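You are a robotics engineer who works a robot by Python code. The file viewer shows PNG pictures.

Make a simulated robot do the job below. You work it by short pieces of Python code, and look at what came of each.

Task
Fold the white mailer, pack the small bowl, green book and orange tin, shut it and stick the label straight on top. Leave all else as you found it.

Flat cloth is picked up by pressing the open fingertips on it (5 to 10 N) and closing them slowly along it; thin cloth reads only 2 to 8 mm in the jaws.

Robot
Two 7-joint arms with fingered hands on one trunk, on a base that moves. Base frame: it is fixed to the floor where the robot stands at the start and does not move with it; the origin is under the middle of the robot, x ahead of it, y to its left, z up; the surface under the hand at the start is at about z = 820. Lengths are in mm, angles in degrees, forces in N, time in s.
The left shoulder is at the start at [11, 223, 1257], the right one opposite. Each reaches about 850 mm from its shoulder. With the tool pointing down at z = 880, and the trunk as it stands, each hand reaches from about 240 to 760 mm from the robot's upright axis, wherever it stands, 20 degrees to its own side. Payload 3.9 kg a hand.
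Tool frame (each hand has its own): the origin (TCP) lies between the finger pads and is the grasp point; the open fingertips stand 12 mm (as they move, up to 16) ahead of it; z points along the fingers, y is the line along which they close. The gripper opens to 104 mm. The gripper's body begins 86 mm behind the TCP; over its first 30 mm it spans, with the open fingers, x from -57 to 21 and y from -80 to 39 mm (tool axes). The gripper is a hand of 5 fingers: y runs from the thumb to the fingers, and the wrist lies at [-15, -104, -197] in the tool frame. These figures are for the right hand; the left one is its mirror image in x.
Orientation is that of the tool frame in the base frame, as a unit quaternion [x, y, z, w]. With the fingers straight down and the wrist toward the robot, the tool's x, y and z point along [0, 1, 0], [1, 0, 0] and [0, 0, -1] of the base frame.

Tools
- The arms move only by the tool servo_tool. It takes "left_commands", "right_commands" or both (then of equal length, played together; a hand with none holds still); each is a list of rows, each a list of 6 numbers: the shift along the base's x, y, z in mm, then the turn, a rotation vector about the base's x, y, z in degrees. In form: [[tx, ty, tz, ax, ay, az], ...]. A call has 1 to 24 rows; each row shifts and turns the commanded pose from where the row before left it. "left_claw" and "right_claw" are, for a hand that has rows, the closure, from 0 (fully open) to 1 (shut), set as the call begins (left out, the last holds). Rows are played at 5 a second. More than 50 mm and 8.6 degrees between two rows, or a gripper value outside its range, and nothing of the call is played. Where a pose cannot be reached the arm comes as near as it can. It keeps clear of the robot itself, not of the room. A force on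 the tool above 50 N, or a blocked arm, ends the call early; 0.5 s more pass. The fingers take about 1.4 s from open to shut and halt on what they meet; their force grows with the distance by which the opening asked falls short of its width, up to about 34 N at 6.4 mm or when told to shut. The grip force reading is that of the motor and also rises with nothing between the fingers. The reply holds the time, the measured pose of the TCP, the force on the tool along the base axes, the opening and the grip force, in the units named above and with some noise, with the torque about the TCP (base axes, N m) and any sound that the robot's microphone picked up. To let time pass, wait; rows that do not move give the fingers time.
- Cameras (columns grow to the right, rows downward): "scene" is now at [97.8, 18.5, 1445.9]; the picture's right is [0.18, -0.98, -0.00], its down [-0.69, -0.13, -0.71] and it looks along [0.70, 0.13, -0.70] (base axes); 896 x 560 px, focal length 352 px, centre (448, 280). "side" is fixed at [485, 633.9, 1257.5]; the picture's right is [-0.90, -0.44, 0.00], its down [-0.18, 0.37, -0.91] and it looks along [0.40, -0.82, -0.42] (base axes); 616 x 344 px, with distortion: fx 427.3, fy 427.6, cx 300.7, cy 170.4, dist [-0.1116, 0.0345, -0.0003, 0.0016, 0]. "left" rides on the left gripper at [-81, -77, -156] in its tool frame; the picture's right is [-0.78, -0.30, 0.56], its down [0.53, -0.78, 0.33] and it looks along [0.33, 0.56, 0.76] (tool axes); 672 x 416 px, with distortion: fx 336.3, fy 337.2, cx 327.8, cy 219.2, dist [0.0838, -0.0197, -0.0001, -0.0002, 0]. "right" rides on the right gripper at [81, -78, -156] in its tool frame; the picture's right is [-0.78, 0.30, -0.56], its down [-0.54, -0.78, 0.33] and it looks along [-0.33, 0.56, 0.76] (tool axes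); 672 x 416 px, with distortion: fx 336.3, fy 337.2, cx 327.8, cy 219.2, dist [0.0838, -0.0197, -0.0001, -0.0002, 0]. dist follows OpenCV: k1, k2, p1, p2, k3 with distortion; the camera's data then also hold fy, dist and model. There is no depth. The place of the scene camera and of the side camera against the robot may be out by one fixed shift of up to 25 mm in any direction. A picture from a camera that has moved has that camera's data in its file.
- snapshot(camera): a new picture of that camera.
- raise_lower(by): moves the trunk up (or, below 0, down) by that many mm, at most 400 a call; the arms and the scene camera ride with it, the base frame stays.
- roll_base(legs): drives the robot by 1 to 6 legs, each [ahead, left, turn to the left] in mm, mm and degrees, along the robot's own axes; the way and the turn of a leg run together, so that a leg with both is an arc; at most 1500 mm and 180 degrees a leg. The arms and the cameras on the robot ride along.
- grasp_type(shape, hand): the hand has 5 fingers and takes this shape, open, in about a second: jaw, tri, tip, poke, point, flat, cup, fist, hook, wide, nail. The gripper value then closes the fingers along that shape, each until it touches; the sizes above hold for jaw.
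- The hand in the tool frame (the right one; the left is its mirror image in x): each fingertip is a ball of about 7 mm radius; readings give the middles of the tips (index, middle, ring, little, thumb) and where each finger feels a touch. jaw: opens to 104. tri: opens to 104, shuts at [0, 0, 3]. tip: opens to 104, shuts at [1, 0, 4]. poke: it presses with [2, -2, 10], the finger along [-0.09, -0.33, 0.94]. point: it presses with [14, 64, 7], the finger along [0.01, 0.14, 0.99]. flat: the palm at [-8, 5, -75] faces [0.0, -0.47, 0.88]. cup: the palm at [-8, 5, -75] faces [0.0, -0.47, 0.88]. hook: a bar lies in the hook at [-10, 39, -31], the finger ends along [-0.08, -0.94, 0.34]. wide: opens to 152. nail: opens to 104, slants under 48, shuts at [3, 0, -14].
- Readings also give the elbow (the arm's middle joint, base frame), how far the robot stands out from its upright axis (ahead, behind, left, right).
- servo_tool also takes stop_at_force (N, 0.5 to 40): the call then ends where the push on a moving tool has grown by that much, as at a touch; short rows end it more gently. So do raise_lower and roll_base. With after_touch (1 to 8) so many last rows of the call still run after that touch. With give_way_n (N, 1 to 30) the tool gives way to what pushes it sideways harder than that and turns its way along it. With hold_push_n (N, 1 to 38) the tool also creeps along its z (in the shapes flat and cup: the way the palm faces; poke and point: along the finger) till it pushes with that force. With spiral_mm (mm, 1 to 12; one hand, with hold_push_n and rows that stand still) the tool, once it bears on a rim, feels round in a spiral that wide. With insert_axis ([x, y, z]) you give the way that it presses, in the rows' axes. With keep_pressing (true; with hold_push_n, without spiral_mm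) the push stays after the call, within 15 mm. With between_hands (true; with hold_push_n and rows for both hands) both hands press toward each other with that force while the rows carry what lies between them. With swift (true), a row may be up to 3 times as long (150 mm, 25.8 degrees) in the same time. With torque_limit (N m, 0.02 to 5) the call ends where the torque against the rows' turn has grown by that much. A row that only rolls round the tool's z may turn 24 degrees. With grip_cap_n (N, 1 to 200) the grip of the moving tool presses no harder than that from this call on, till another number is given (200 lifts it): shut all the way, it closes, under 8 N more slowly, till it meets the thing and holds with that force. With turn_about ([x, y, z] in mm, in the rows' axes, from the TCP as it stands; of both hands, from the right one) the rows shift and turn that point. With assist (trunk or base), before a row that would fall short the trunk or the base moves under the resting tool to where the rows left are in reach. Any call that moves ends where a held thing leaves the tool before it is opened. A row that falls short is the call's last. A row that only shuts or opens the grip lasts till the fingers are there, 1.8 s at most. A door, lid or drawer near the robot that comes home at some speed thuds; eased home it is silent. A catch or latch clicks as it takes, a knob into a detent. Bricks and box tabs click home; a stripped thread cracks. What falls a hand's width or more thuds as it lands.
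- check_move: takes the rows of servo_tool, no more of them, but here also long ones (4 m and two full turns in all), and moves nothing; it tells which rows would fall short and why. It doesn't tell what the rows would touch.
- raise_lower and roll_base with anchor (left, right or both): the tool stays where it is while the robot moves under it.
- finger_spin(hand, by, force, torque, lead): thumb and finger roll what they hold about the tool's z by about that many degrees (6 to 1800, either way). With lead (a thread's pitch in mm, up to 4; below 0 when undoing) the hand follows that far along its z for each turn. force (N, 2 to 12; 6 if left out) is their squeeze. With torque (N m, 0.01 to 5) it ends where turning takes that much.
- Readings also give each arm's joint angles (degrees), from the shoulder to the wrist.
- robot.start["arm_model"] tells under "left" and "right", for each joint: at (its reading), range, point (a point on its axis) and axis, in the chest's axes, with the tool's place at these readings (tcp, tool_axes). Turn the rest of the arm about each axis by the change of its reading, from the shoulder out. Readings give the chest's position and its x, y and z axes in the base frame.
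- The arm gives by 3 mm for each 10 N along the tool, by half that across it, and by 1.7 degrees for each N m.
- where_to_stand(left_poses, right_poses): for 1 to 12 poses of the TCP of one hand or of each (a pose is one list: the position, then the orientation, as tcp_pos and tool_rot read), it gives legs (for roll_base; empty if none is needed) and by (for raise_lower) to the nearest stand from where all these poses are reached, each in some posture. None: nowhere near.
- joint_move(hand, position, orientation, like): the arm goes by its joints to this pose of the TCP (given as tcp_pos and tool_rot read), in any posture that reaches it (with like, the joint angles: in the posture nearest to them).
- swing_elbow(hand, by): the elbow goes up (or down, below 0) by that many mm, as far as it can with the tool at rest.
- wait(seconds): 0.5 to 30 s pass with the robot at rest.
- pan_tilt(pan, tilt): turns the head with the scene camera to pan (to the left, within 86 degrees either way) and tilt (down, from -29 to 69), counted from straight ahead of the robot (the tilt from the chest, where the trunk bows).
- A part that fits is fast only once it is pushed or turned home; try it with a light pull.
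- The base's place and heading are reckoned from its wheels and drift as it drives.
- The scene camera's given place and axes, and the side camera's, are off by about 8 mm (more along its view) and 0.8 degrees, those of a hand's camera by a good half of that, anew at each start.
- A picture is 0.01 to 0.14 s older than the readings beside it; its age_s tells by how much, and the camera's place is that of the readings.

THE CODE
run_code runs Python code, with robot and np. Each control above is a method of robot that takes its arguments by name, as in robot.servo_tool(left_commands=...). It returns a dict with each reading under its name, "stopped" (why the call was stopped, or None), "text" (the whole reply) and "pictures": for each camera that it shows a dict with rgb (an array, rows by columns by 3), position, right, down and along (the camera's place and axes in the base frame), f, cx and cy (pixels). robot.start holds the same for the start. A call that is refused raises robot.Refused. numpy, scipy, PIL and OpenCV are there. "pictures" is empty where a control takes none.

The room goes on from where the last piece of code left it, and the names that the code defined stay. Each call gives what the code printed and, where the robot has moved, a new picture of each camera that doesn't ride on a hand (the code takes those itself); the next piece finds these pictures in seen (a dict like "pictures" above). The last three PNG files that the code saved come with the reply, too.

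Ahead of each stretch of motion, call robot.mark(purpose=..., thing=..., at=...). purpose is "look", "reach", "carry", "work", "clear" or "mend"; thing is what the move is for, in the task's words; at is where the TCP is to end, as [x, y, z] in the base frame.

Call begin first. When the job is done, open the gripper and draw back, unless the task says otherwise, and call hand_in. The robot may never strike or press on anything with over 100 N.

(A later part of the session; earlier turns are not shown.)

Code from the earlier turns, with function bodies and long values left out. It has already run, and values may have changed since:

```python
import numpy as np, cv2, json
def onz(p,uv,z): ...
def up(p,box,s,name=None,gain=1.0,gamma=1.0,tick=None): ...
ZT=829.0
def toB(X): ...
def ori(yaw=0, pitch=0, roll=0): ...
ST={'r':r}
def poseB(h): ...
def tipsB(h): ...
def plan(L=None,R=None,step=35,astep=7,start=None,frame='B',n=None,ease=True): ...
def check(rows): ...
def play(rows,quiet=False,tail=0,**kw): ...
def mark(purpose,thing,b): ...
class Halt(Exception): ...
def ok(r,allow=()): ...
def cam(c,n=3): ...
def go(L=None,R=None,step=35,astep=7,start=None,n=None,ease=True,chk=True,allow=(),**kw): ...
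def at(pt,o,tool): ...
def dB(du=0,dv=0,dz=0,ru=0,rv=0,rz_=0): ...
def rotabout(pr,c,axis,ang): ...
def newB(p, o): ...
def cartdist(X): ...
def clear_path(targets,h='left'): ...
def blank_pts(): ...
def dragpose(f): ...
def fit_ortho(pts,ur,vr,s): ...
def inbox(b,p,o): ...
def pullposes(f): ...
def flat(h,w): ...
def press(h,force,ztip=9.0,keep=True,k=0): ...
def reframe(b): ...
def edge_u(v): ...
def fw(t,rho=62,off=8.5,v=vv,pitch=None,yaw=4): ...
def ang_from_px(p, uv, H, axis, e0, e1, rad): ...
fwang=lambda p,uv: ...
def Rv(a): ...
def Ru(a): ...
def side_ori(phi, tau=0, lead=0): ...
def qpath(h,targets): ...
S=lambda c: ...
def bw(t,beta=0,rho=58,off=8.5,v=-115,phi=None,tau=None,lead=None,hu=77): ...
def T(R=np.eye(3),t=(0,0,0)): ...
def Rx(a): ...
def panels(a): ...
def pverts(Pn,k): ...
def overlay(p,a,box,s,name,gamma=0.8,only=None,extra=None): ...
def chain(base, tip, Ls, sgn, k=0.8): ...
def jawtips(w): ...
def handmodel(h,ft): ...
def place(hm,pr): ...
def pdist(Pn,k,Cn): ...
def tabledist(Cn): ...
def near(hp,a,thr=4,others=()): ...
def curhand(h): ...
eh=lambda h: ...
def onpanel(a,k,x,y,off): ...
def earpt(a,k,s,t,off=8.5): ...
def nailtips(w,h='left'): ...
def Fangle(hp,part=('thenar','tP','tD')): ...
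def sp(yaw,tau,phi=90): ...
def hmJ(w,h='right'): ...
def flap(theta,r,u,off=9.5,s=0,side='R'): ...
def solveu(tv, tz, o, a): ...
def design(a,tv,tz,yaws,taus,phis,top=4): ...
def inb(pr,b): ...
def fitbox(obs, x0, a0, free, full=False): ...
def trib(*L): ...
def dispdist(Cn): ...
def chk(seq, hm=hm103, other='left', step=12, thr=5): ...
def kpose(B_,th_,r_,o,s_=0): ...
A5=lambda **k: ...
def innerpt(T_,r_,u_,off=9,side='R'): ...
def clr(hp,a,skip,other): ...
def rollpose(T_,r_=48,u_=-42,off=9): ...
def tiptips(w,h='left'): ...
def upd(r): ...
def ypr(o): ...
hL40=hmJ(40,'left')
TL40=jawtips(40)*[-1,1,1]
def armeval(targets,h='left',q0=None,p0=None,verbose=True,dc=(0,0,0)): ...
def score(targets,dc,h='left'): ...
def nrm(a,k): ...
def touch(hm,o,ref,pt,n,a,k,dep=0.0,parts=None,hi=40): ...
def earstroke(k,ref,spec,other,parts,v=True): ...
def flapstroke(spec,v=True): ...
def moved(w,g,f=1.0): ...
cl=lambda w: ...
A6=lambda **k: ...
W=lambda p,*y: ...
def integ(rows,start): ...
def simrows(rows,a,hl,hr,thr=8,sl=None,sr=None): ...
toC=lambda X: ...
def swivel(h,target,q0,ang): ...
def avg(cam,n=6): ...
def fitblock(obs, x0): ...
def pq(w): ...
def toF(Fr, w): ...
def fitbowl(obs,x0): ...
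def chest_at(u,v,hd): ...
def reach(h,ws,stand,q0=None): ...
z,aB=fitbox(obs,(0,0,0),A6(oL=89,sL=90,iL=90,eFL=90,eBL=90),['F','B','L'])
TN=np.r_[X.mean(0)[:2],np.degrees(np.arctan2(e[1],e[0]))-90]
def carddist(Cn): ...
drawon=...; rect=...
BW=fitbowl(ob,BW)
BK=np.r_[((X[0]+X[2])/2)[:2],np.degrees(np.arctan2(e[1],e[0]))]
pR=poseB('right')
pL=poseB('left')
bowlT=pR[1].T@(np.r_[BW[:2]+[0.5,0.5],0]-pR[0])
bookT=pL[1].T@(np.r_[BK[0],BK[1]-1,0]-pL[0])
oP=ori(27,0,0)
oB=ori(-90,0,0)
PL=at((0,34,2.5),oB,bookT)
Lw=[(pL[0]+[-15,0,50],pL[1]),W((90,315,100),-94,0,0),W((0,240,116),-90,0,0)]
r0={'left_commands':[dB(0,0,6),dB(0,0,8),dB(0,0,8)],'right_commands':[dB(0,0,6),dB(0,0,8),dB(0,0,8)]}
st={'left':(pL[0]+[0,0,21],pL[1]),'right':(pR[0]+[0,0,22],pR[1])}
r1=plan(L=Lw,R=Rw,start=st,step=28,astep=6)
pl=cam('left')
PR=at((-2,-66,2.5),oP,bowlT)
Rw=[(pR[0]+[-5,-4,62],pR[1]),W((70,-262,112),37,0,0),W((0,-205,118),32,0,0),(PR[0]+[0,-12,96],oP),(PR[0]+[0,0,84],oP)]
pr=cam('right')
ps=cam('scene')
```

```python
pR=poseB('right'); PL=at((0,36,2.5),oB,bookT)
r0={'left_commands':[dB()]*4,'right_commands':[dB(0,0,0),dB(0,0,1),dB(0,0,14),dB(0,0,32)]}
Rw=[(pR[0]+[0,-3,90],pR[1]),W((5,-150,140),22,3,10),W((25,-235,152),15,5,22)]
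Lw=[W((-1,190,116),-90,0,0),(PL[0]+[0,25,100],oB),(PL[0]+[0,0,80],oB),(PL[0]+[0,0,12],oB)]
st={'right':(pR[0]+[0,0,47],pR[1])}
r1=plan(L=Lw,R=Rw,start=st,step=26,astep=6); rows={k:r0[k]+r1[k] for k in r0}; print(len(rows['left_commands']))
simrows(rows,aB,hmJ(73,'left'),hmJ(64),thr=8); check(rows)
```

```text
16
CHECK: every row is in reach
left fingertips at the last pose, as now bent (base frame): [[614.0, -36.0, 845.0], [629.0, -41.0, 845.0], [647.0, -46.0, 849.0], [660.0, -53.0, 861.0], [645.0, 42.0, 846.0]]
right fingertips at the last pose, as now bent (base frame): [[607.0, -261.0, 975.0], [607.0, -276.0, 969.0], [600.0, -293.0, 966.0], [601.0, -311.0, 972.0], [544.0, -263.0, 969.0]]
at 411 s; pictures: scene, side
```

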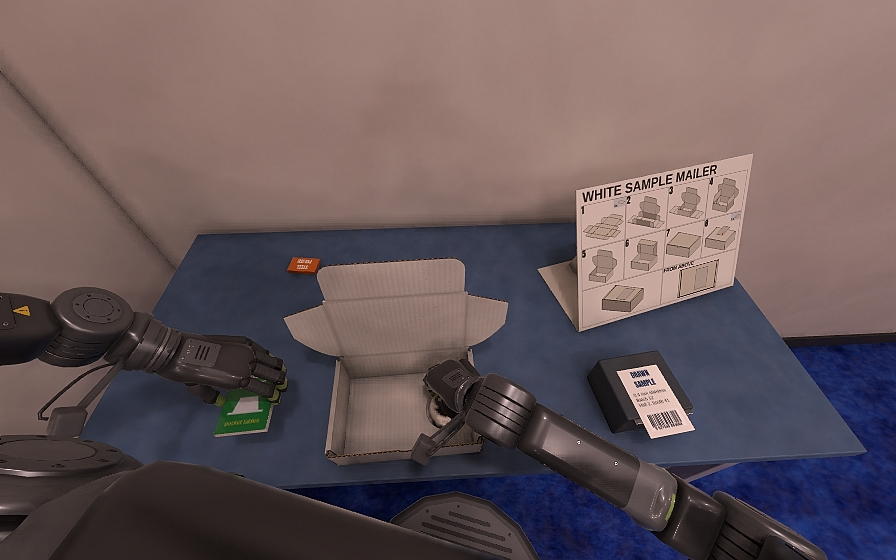

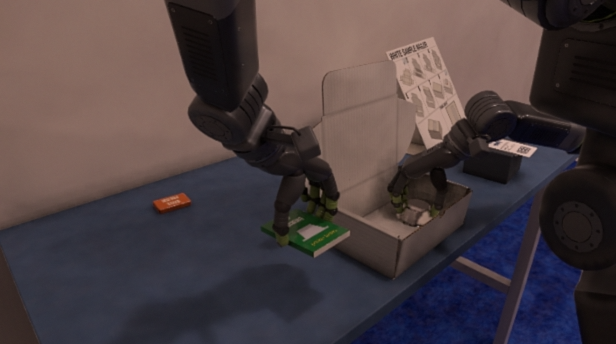

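```python
print(toB(ST['r']['left_elbow']).round(),ST['r']['left_joint angles'])
mark('carry','green book',PL[0])
n1=13
ok(play({k:v[:n1] for k,v in rows.items()},right_claw=cl(64)))
el=toB(ST['r']['left_elbow']); print(el.round(),ST['r']['left_joint angles'])
if el[0]>60: raise Halt('elbow forward')
ok(play({k:v[n1:] for k,v in rows.items()}))
r=play({'left_commands':[dB(0,0,-6),dB(0,0,-4),dB(0,0,-3),dB(0,0,-2)]},stop_at_force=3)
print(tipsB('left').round(1),toB(ST['r']['left_elbow']).round(),ST['r']['left_joint angles'])
pl=cam('left'); up(pl,(150,60,600,416),2.6,'a.png',gamma=0.7)
```

```text
[-141.  451.  548.] [21.1, 109.5, -70.4, 121.8, -34.4, 30.6, 75.2]
t 415.2 stopped None
l B [-3.  34.3 92.4] ypr [-90.   -0.1  -0.1] F [-0.4 -0.3 -0.8] M [-0.01  0.02  0.  ] w 71.3 g 10.0 jaw
r B [  14.9 -189.1  144.9] ypr [18.8  3.9 15.3] F [0.3 0.4 0.4] M [-0.03 -0.02 -0.05] w 65.1 g 0.1 jaw
  | left_touch: [[-5.6, 35.5, 5.6], [10.9, 36.2, 5.0], [27.2, 34.9, 5.2], -, [0.0, -38.6, 2.5]]
  | left joints allow a turn about the tool's z of: [260.0, -40.0]
  | right joints allow a turn about the tool's z of: [60.0, -210.0]
  | stops so far: 2
[-105.  418.  317.] [1.8, 65.6, -30.9, 132.8, -112.3, 53.3, 155.3]
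t 416.5 stopped None
l B [-3.3 35.  29.6] ypr [-90.   -0.1  -0.1] F [-0.   0.4 -1.2] M [0.   0.   0.02] w 71.3 g 10.0 jaw
r B [  24.8 -236.   152.7] ypr [14.9  5.  21.9] F [ 0.7  0.  -0.5] M [-0.02  0.03 -0.03] w 65.1 g 0.0 jaw
  | left_touch: [[-5.8, 36.8, 4.6], [10.8, 36.2, 3.4], [27.2, 34.4, 5.0], -, [0.0, -38.1, 3.4]]
  | left joints allow a turn about the tool's z of: [260.0, -50.0]
  | right joints allow a turn about the tool's z of: [130.0, -200.0]
  | stops so far: 2
t 417.8 stopped None
l B [-4.  35.2 14.9] ypr [-90.    0.   -0.1] F [-0.4 -0.2  1.5] M [-0.08 -0.04  0.01] w 71.2 g 9.9 jaw
r B [  25.5 -236.4  153.7] ypr [14.9  5.  21.9] F [0.6 0.4 0.6] M [0.02 0.02 0.02] w 65.1 g 0.1 jaw
  | left_touch: [[-5.2, 36.2, 4.9], [11.1, 36.3, 4.1], [27.4, 35.1, 3.2], -, [-0.5, -38.2, 3.5]]
  | left joints allow a turn about the tool's z of: [260.0, -50.0]
  | stops so far: 2
[[-10.1  -5.4   9.2]
 [  7.1  -5.5  11.1]
 [ 24.3  -4.4  14.1]
 [ 39.3  -8.4  26.5]
 [ -3.8  78.3  11. ]] [-121.  402.  280.] [-2.2, 58.8, -35.5, 121.9, -116.9, 47.3, 146.3]
at 418 s; pictures: scene, side, a.png
```

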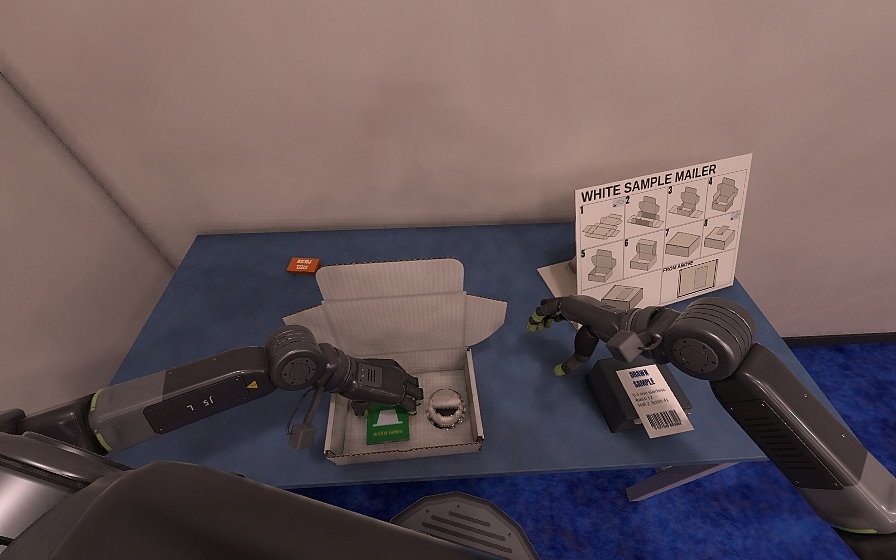

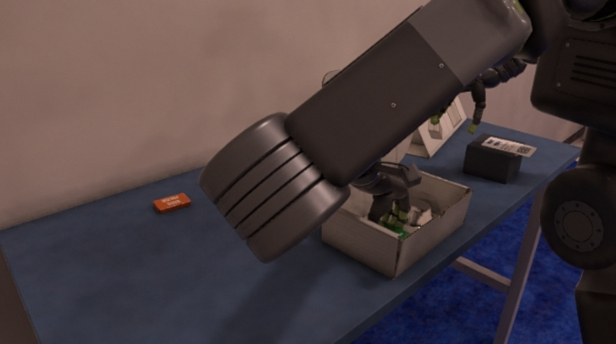

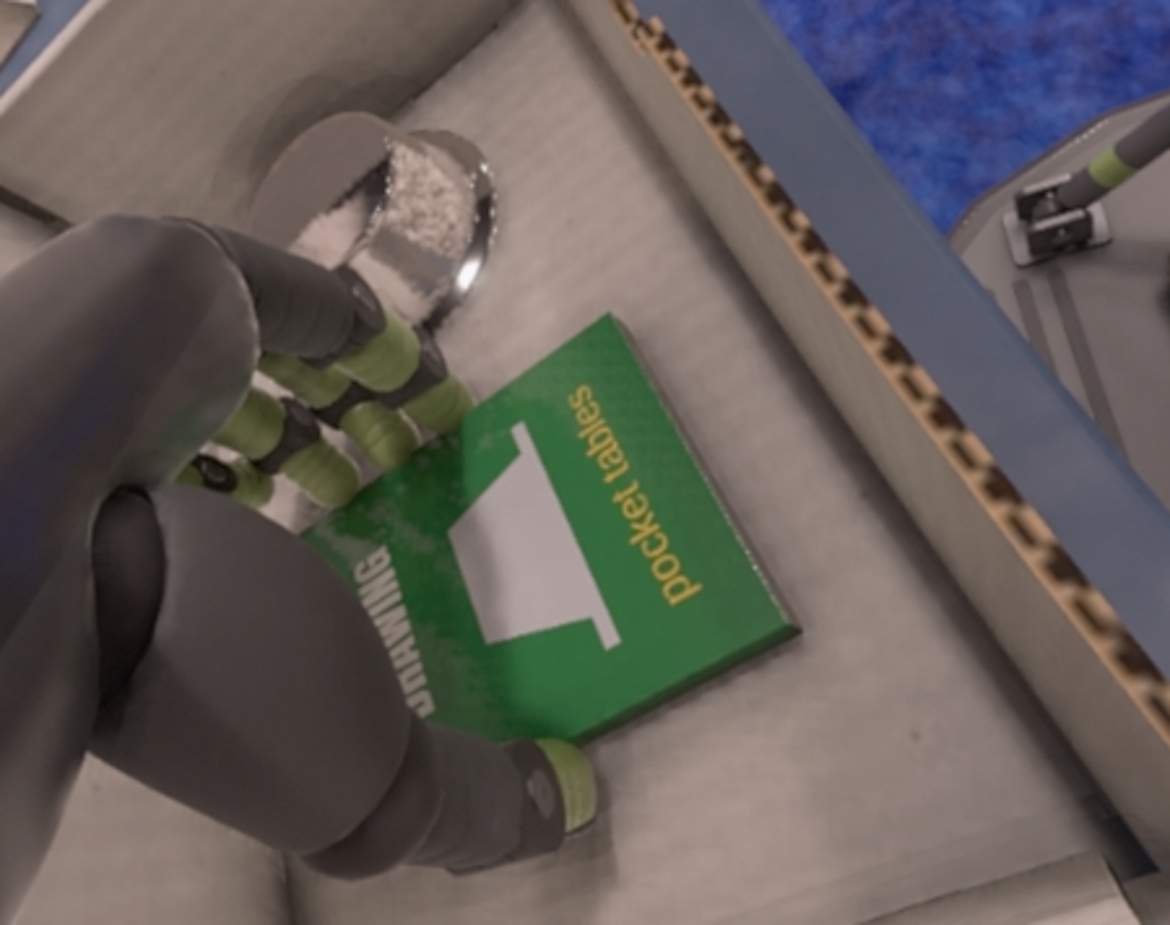

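```python
pL=poseB('left'); oT=ori(TN[2],0,0)
r0={'left_commands':[dB(0,0,0.5),dB(0,0,1),dB(0,0,14),dB(0,0,32)]}
st={'left':(pL[0]+[0,0,47],pL[1])}
Lw=[(pL[0]+[0,2,85],pL[1]),W((-3,120,122),-88,0,0),W((10,255,125),-72,0,0),W((150,305,115),-42,0,0),W((310,280,90),-18,0,0),((np.r_[TN[:2],48]),oT)]
r1=plan(L=Lw,start=st,step=36,astep=7); print(len(r1['left_commands']))
simrows({k:r0[k]+r1[k] for k in r0},aB,hmJ(82,'left'),hmJ(64),thr=14)
check(plan(L=[(pL[0]+[0,0,47],pL[1])]+Lw+[(np.r_[TN[:2],9],oT)],n=24))
```

```text
20
0 L [-4. 35. 15.] base:{iD: 3, mD: 2, rD: 6, tD: 3} inL:{tP: 13, tD: 14} table:mD 4 | R [  26. -236.  154.] 
1 L [-4. 35. 15.] base:{iD: 3, mD: 2, rD: 6, tD: 3} inL:{tP: 13, tD: 14} table:mD 4 | R [  26. -236.  154.] 
2 L [-4. 35. 16.] base:{iD: 4, mD: 3, rD: 7, tD: 4} inL:{tP: 13, tD: 14} table:mD 5 | R [  26. -236.  154.] 
3 L [-4. 35. 30.] inL:{tP: 13} | R [  26. -236.  154.] 
CHECK: every row is in reach
left fingertips at the last pose, as now bent (base frame): [[1105.0, 64.0, 823.0], [1113.0, 79.0, 824.0], [1120.0, 95.0, 827.0], [1130.0, 107.0, 840.0], [1033.0, 110.0, 825.0]]
at 418 s; pictures: scene, side
```

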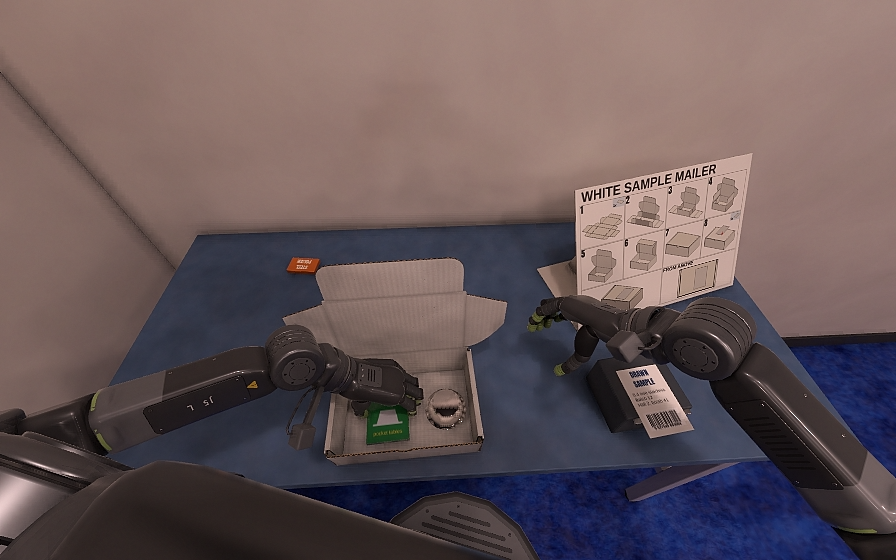

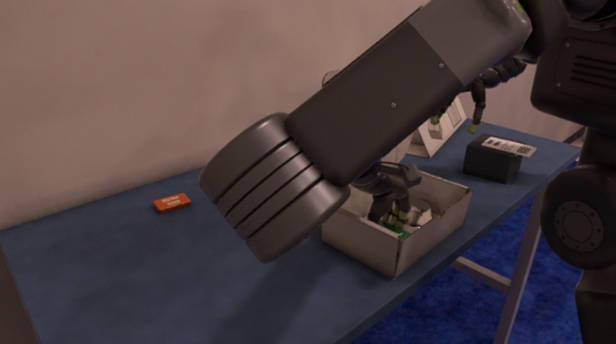

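```python
mark('reach','orange tin',Lw[-1][0])
rr=r0['left_commands']+r1['left_commands']
ok(play({'left_commands':rr},left_claw=cl(83)))
print(toB(ST['r']['left_elbow']).round(),ST['r']['left_joint angles'])
pl=cam('left'); drawon(pl,[rect(TN,TN[2],46,69,9.3)],(250,170,500,416),4,'a.png')
```

```text
t 424.9 stopped None
l B [389.  254.2  47.8] ypr [-10.5  -0.2  -0. ] F [-1.  -0.4 -0.3] M [ 0.01 -0.01  0.01] w 83.5 g 0.0 jaw
r B [  25.9 -237.   153.1] ypr [14.9  5.  21.9] F [ 0.7 -0.1  0.4] M [-0.04 -0.    0.01] w 65.1 g 0.1 jaw
  | left joints allow a turn about the tool's z of: [40.0, -10.0]
  | stops so far: 2
[-12. 267. 236.] [31.2, 33.7, 5.8, 57.2, -146.2, 59.3, 165.1]
at 425 s; pictures: scene, side, a.png
```

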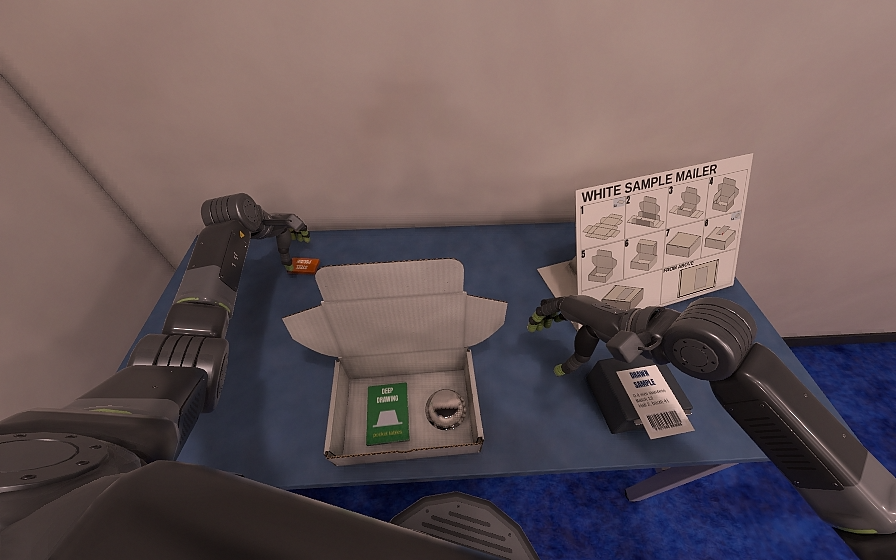

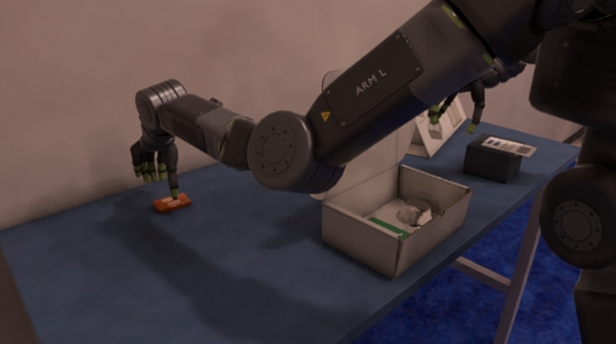

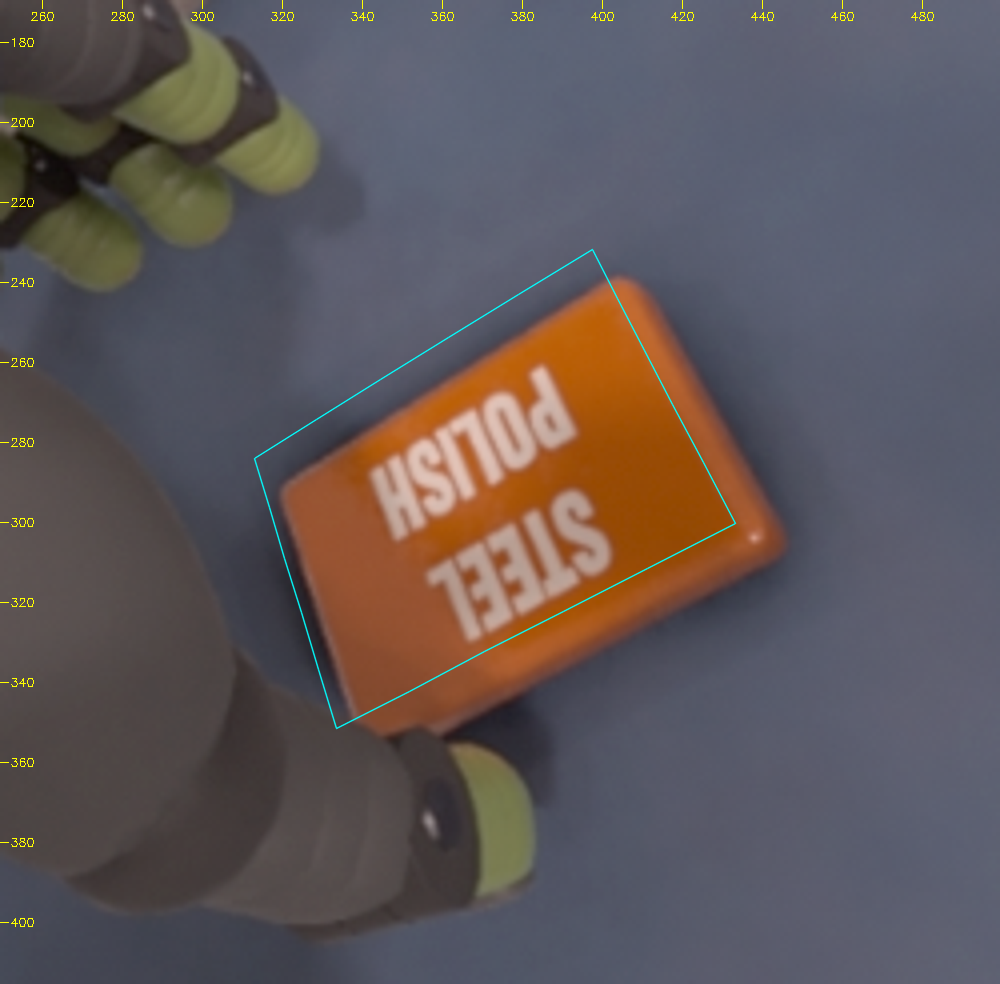

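```python
X=toB(onz(pl,np.array([(276,487),(630,266),(778,543)])/4+np.array([250,170])-.5,ZT+8.5)); print(X.round(1))
e=X[0]-X[1]; TN=np.r_[((X[0]+X[2])/2)[:2],np.degrees(np.arctan2(e[1],e[0]))-90]; print(TN.round(1),np.linalg.norm(e).round(1),np.linalg.norm(X[1]-X[2]).round(1))
oT=ori(TN[2],-0.5,0); gL=(np.r_[TN[:2],12.5]-oT@np.array([2.5,0,0]),oT)
mark('reach','orange tin',gL[0])
go(L=[(gL[0]+[0,0,16],oT),gL],step=11,left_claw=cl(62))
ok(play({'left_commands':[dB(0,0,-1),dB()]},hold_push_n=4)); print(tipsB('left').round(1))
ok(play({'left_commands':[dB()]*5},hold_push_n=4,left_claw=1.0,grip_cap_n=10)); print(tipsB('left').round(1))
pl=cam('left'); drawon(pl,[rect(TN,TN[2],46,69,9.3)],(250,170,500,416),4,'a.png')
```

```text
[[409.9 282.1   8.5]
 [398.  212.3   8.5]
 [353.7 220.5   8.5]]
[381.8 251.3  -9.6] 70.8 45.1
t 426.4 stopped None
l B [381.9 248.   12. ] ypr [-9.8 -0.2  0.4] F [-1.  -0.3  3.2] M [-0.06 -0.08 -0.02] w 61.9 g 0.1 jaw
r B [  24.3 -237.6  154.4] ypr [14.9  5.  21.9] F [ 0.2  1.1 -0.1] M [ 0.01  0.01 -0.04] w 65.1 g 0.1 jaw
  | left_touch: [[-9.5, 38.3, 11.8], -, -, -, -]
  | left joints allow a turn about the tool's z of: [30.0, -10.0]
  | stops so far: 2
t 427.0 stopped None
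l B [383.1 247.7  10.4] ypr [-9.8 -0.1  0.5] F [0.9 1.2 3. ] M [ 0.04 -0.05  0.03] w 61.9 g 0.0 jaw
r B [  24.6 -237.6  154.3] ypr [14.9  5.  21.9] F [ 0.7 -0.5  0.1] M [-0.02 -0.01 -0.01] w 65.1 g 0.0 jaw
  | left_touch: [-, [7.4, 37.2, 11.0], -, -, [-4.0, -43.5, 11.9]]
  | left joints allow a turn about the tool's z of: [30.0, -10.0]
  | stops so far: 2
[[420.3 235.    8. ]
 [422.8 252.2   6.1]
 [426.1 267.7  10.7]
 [429.8 282.6  23.2]
 [344.3 253.9   7.1]]
t 428.6 stopped None
l B [384.2 247.2  12.4] ypr [-9.7  0.1  0.4] F [ 1.4 -0.3  3.5] M [-0.08 -0.1   0.02] w 40.3 g 8.7 jaw
r B [  24.6 -237.4  154.4] ypr [14.9  5.  21.9] F [-0.3 -0.2  0.6] M [-0.03 -0.04 -0.02] w 65.1 g 0.1 jaw
  | left_mean force: [1.41, -0.57, 4.67]
  | left_touch: [[-9.1, 23.8, 10.0], -, -, -, [-0.3, -25.5, 3.2]]
  | right_mean force: [0.1, -0.06, -0.18]
  | left joints allow a turn about the tool's z of: [30.0, -10.0]
  | stops so far: 2
[[406.5 237.2   7.6]
 [410.7 254.1   8.2]
 [413.7 270.   12.3]
 [409.3 285.1  23.9]
 [351.8 252.6   9.5]]
at 429 s; pictures: scene, side, a.png
```

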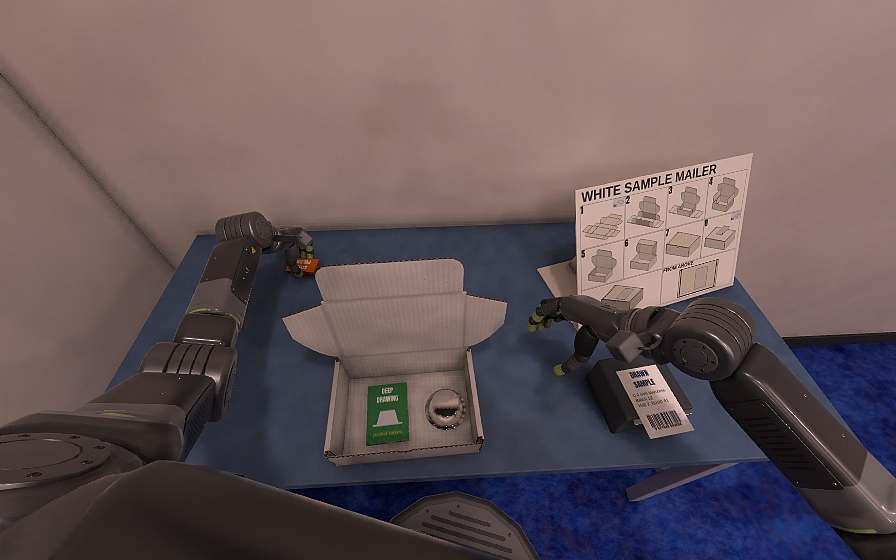

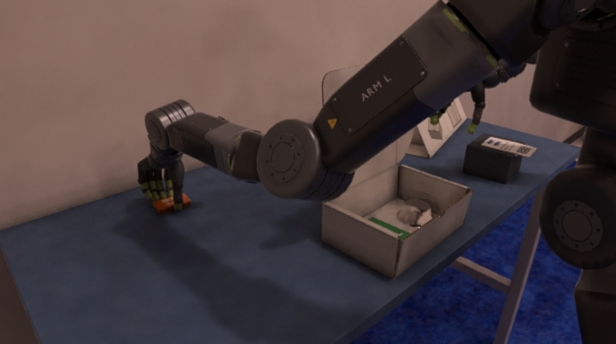

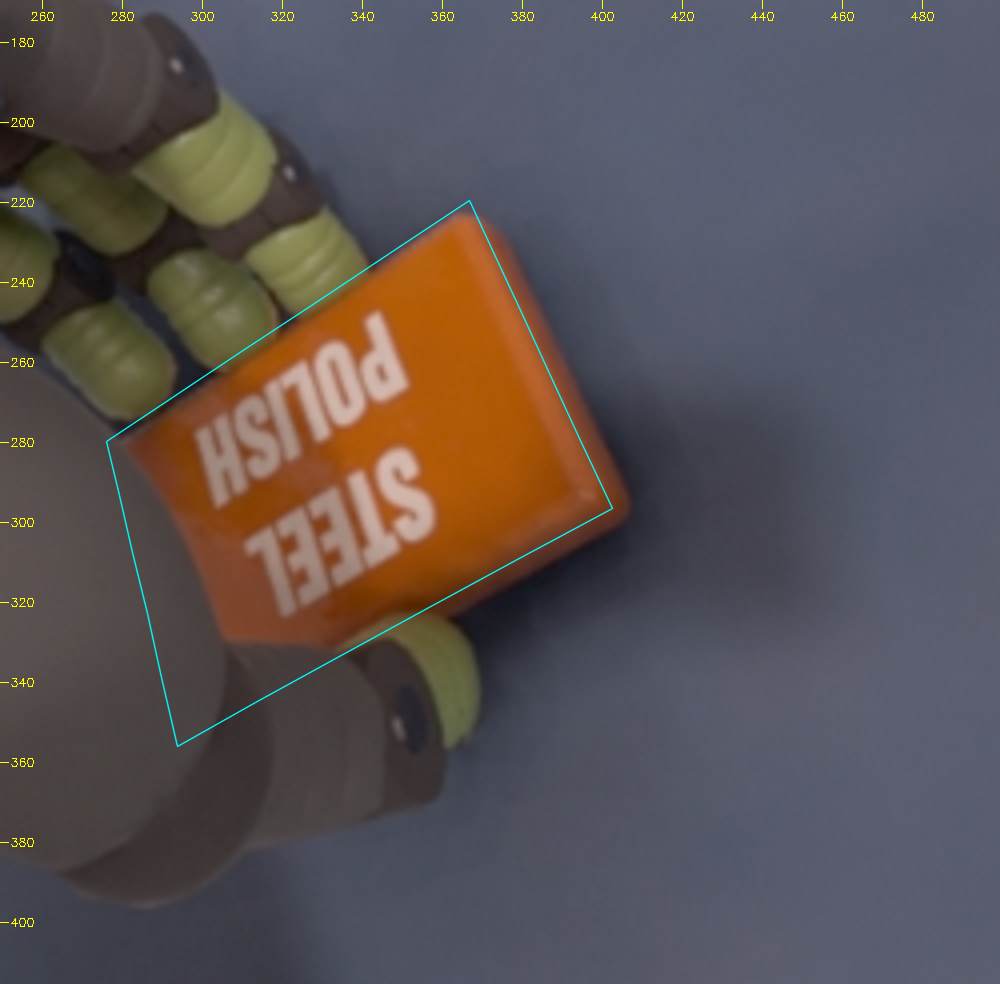

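```python
pL=poseB('left'); tinT=pL[1].T@(np.r_[TN[:2],0]-pL[0]); print(tinT.round(1))
oPT=ori(-88,0,0); PT=at((0,37,11.7),oPT,tinT)
mark('carry','orange tin',PT[0])
ok(play({'left_commands':[dB(0,0,5),dB(0,0,8),dB(0,0,8)]}))
pl=cam('left'); up(pl,(250,170,500,416),4,'a.png',gamma=0.7)
Lw=[W((340,268,70),-14,0,0),W((150,305,115),-42,0,0),W((10,255,125),-72,0,0),W((-3,120,122),-88,0,0),(PT[0]+[0,8,88],oPT),(PT[0]+[0,0,60],oPT),(PT[0]+[0,0,12],oPT)]
rows=plan(L=Lw,step=32,astep=7); print(len(rows['left_commands'])); simrows(rows,aB,hmJ(44,'left'),hmJ(64),thr=14); check(plan(L=Lw,n=24))
```

```text
[ 3.6 -3.1 12.4]
t 430.0 stopped None
l B [381.8 248.9  30.2] ypr [-9.8 -0.5  0.1] F [-0.3 -0.3 -0.4] M [-0.03  0.01 -0.02] w 37.8 g 10.0 jaw
r B [  25.3 -235.   153.9] ypr [14.9  5.  21.9] F [-0.5  0.2 -0.1] M [ 0.01 -0.02  0.02] w 65.1 g 0.2 jaw
  | left_touch: [[-6.6, 20.3, 3.6], [11.4, 20.2, 3.8], [26.9, 19.0, 1.4], -, [0.3, -25.2, 3.3]]
  | left joints allow a turn about the tool's z of: [40.0, -10.0]
  | stops so far: 2
23
CHECK: every row is in reach
left fingertips at the last pose, as now bent (base frame): [[618.0, -24.0, 853.0], [635.0, -28.0, 853.0], [650.0, -32.0, 857.0], [666.0, -32.0, 869.0], [639.0, 28.0, 854.0]]
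at 430 s; pictures: scene, side, a.png
```

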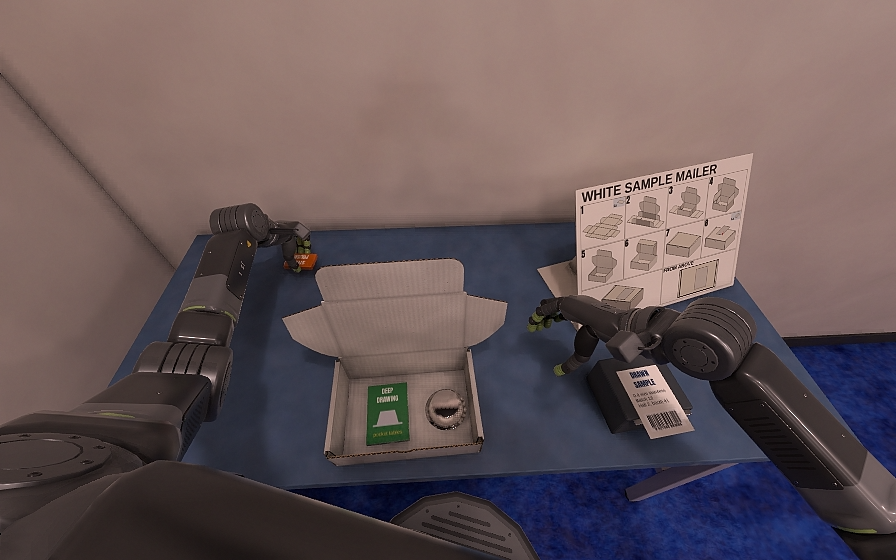

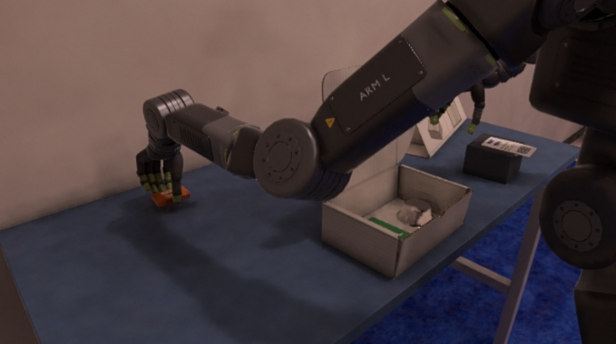

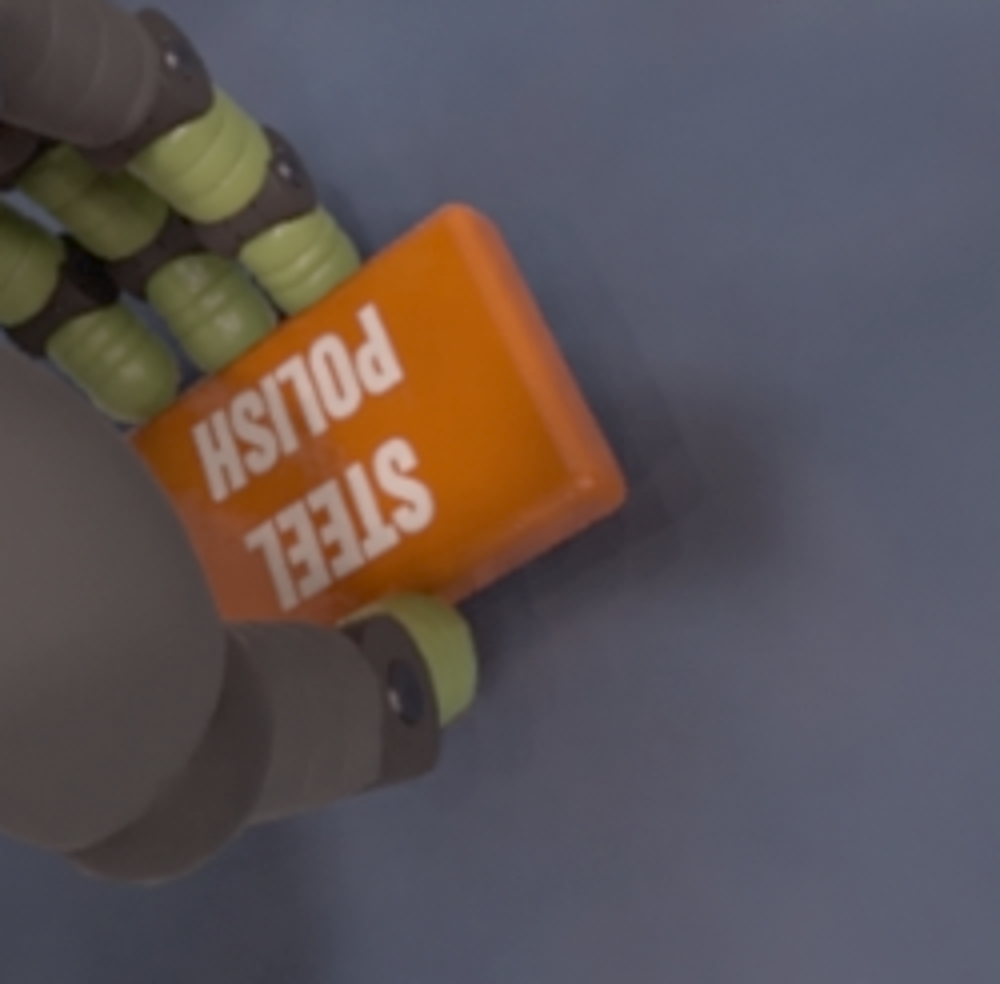

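```python
ok(play(rows))
r=play({'left_commands':[dB(0,0,-6),dB(0,0,-4),dB(0,0,-3),dB(0,0,-2)]},stop_at_force=3)
print(tipsB('left').round(1),toB(ST['r']['left_elbow']).round(),ST['r']['left_joint angles'])
pl=cam('left'); up(pl,(150,60,600,416),2.6,'a.png',gamma=0.7)
ps=cam('scene'); overlay(ps,aB,(275,245,545,470),4.4,'b.png',only=['front','back','lid','dR','dL','tuck','stripL','stripR','base'])
```

```text
t 435.7 stopped None
l B [-4.2 33.2 38.1] ypr [-87.7   0.1  -0.1] F [-0.7  1.1 -0.7] M [0.02 0.04 0.  ] w 36.2 g 9.9 jaw
r B [  25.  -236.5  154.4] ypr [14.9  5.  21.9] F [ 0.7 -0.1  0.3] M [-0.04  0.04  0.06] w 65.1 g 0.0 jaw
  | left_touch: [[-7.1, 19.7, 5.0], [10.9, 19.5, 4.4], [27.0, 20.2, 1.2], -, [0.4, -24.2, 3.1]]
  | left joints allow a turn about the tool's z of: [270.0, -40.0]
  | stops so far: 2
t 437.4 stopped stopped in row 4 (left hand): the force on the tool changed by as much as was asked; the commanded pose now lies on the row's line, as far along as the tool got
l B [-4.5 32.1 24.1] ypr [-87.7   0.1  -0.1] F [ 0.5  0.1 -0.3] M [-0.02 -0.02 -0.01] w 37.6 g 10.2 jaw
r B [  25.1 -236.5  154.4] ypr [14.9  5.  21.9] F [-0.6  0.9  0.7] M [-0.03  0.02 -0.01] w 65.1 g 0.0 jaw
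  | left_touch: [[-5.7, 20.6, 3.8], [10.9, 18.3, 3.8], [27.1, 19.5, 1.3], -, [0.1, -24.7, 3.1]]
  | left joints allow a turn about the tool's z of: [270.0, -40.0]
  | stops so far: 2
  | stopped in row 4 (left hand): the force on the tool changed by as much as was asked; the commanded pose now lies on the row's line, as far along as the tool got
[[-9.3  6.1 20.1]
 [ 7.3  7.4 19.4]
 [23.8  8.3 23.6]
 [38.3 13.2 36.5]
 [-6.3 62.9 20.2]] [-235.  316.  178.] [-17.3, 29.1, -3.6, 124.2, -125.0, 76.8, 130.6]
at 437 s; pictures: scene, side, a.png, b.png
```

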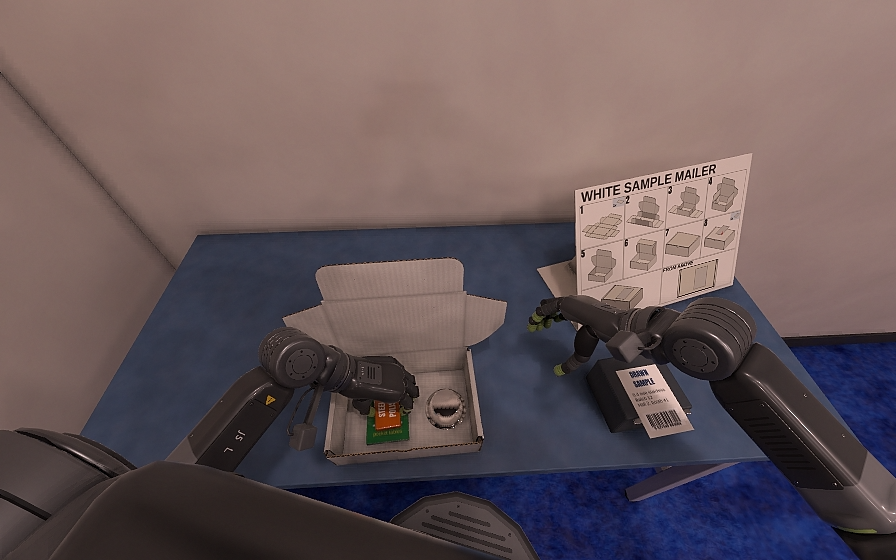

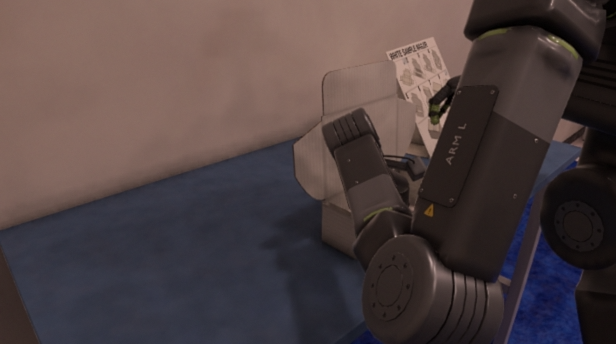

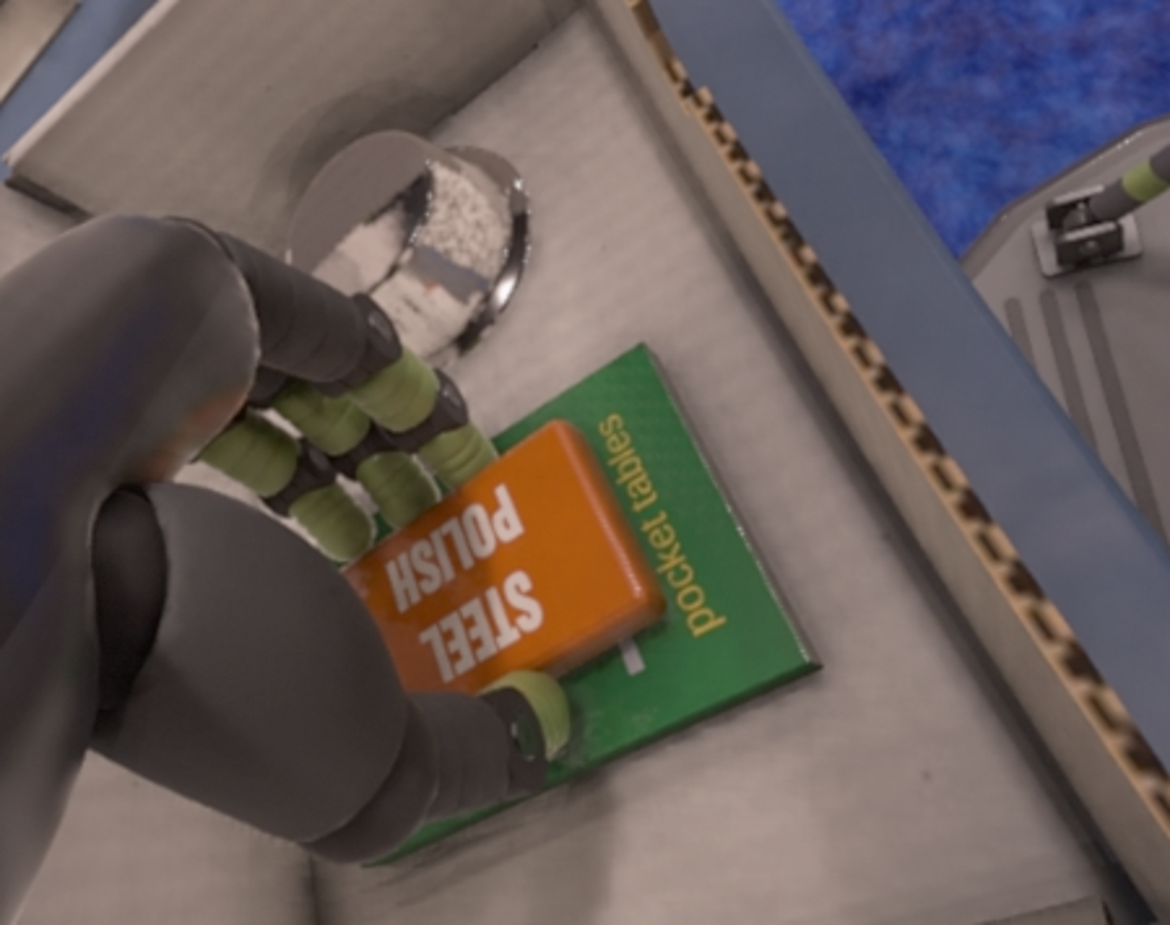

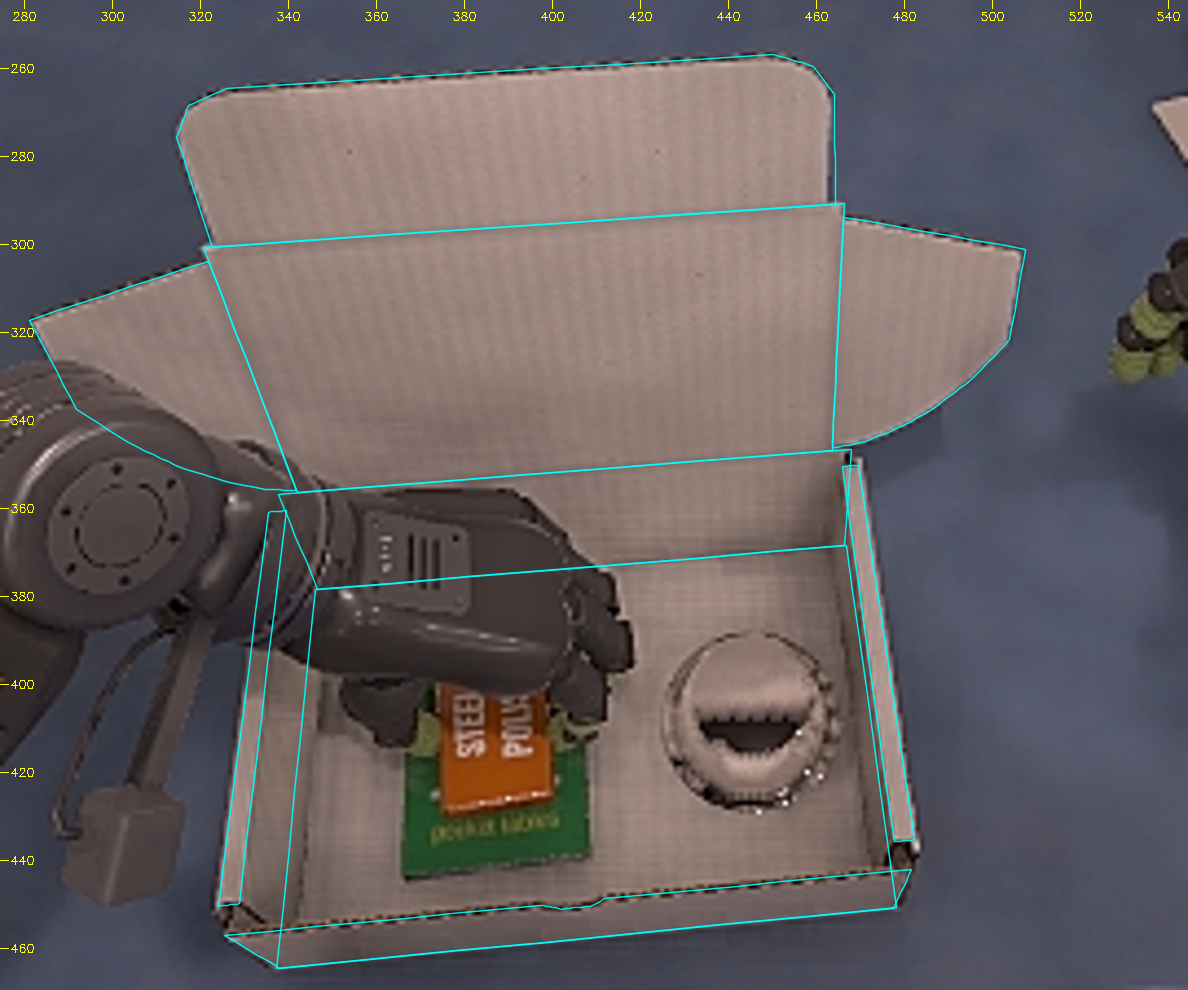

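```python
hR40=hmJ(40); TR40=jawtips(40)
AB=lambda **k:dict(dict(F=84.6,B=86.1,L=-1,oR=89,sR=90,iR=90,eFR=90,eBR=90,oL=89,sL=90,iL=90,eFL=90,eBL=90),**k)
def duststroke(side,spec,other={},v=True):
    k='d'+side; sg=1 if side=='L' else -1; hm=hL40 if side=='L' else hR40; ref=(TL40 if side=='L' else TR40)[0]; out=[]
    for ang,lam,s,t,y in spec:
        a=AB(**{k:ang,'L':lam},**other); o=ori(y[0]*sg,y[1],y[2]*sg)
        w,part,t_=touch(hm,o,ref,onpanel(a,k,s,-t*sg,8),nrm(a,k),a,k,parts=('i','m','r','l'),hi=18)
        out.append((a,w))
        if v: print(ang,w[0].round(),y,part,t_,'|',near(place(hm,w),a,thr=8,others=[curhand('left' if side=='R' else 'right')]))
    return out
specD=[(0,-1,54,74,(-15,8,-28)),(25,5,54,74,(-15,8,-26)),(50,4,54,74,(-12,8,-22)),(75,1,54,74,(-10,8,-18)),(100,-2,54,74,(-8,8,-15)),(125,-5,54,74,(-5,10,-12)),(150,-8,54,74,(0,16,-12)),(170,-10,54,74,(0,22,-12)),(178,-15,54,74,(0,24,-12))]
SD=duststroke('R',specD)
w0=SD[0][1]; AP=[(w0[0]+[-8,-34,2],w0[1]),(w0[0]+[9,-26,0],w0[1]),(w0[0]+[8,0,0],w0[1])]
chk([(AB(),poseB('right'))]+[(AB(),w) for w in AP],hm=hR40,other='left',thr=7,step=8)
check(plan(R=AP+[w for a,w in SD],n=24))
print(min((carddist(place(hR40,w)[0])-hR40[1]).min() for w in AP).round())
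```

```text
0 [  73. -178.  149.] (-15, 8, -28) iD 0.0 | dR:{iP: 6, iM: 6, iD: 0, mD: 6}
25 [  42. -176.  149.] (-15, 8, -26) iD 0.0 | dR:{iD: 0}
50 [  21. -163.  150.] (-12, 8, -22) iD 0.0 | dR:{iM: 7, iD: 0}
75 [  11. -143.  153.] (-10, 8, -18) iD 0.0 | dR:{iM: 4, iD: 0}
100 [  10. -118.  156.] (-8, 8, -15) iD -0.5 | dR:{iP: 6, iM: 1, iD: 0}
125 [ 20. -95. 157.] (-5, 10, -12) iM 0.0 | dR:{iP: 5, iM: 0, iD: 0}
150 [ 39. -74. 153.] (0, 16, -12) iD -0.5 | dR:{iM: 0, iD: 0, mM: 5, mD: 5}
170 [ 58. -65. 147.] (0, 22, -12) iD -0.5 | lid:{mM: 6, mD: 6, rM: 5, rD: 5} dR:{iM: 1, iD: 0, mM: 0, mD: 0, rM: 2, rD: 2}
178 [ 70. -63. 144.] (0, 24, -12) mD 2.0 | lid:{iM: 7, iD: 4, mM: 3, mD: 1, rM: 2, rD: 1, lM: 7, lD: 7} dR:{iM: 6, iD: 2, mM: 1, mD: 0, rM: 1, rD: 0, lM: 7, lD: 7}
CHECK: every row is in reach
right fingertips at the last pose, as now bent (base frame): [[708.0, -119.0, 980.0], [704.0, -135.0, 977.0], [699.0, -151.0, 977.0], [692.0, -167.0, 986.0], [637.0, -103.0, 948.0]]
116.0
at 437 s; pictures: scene, side
```

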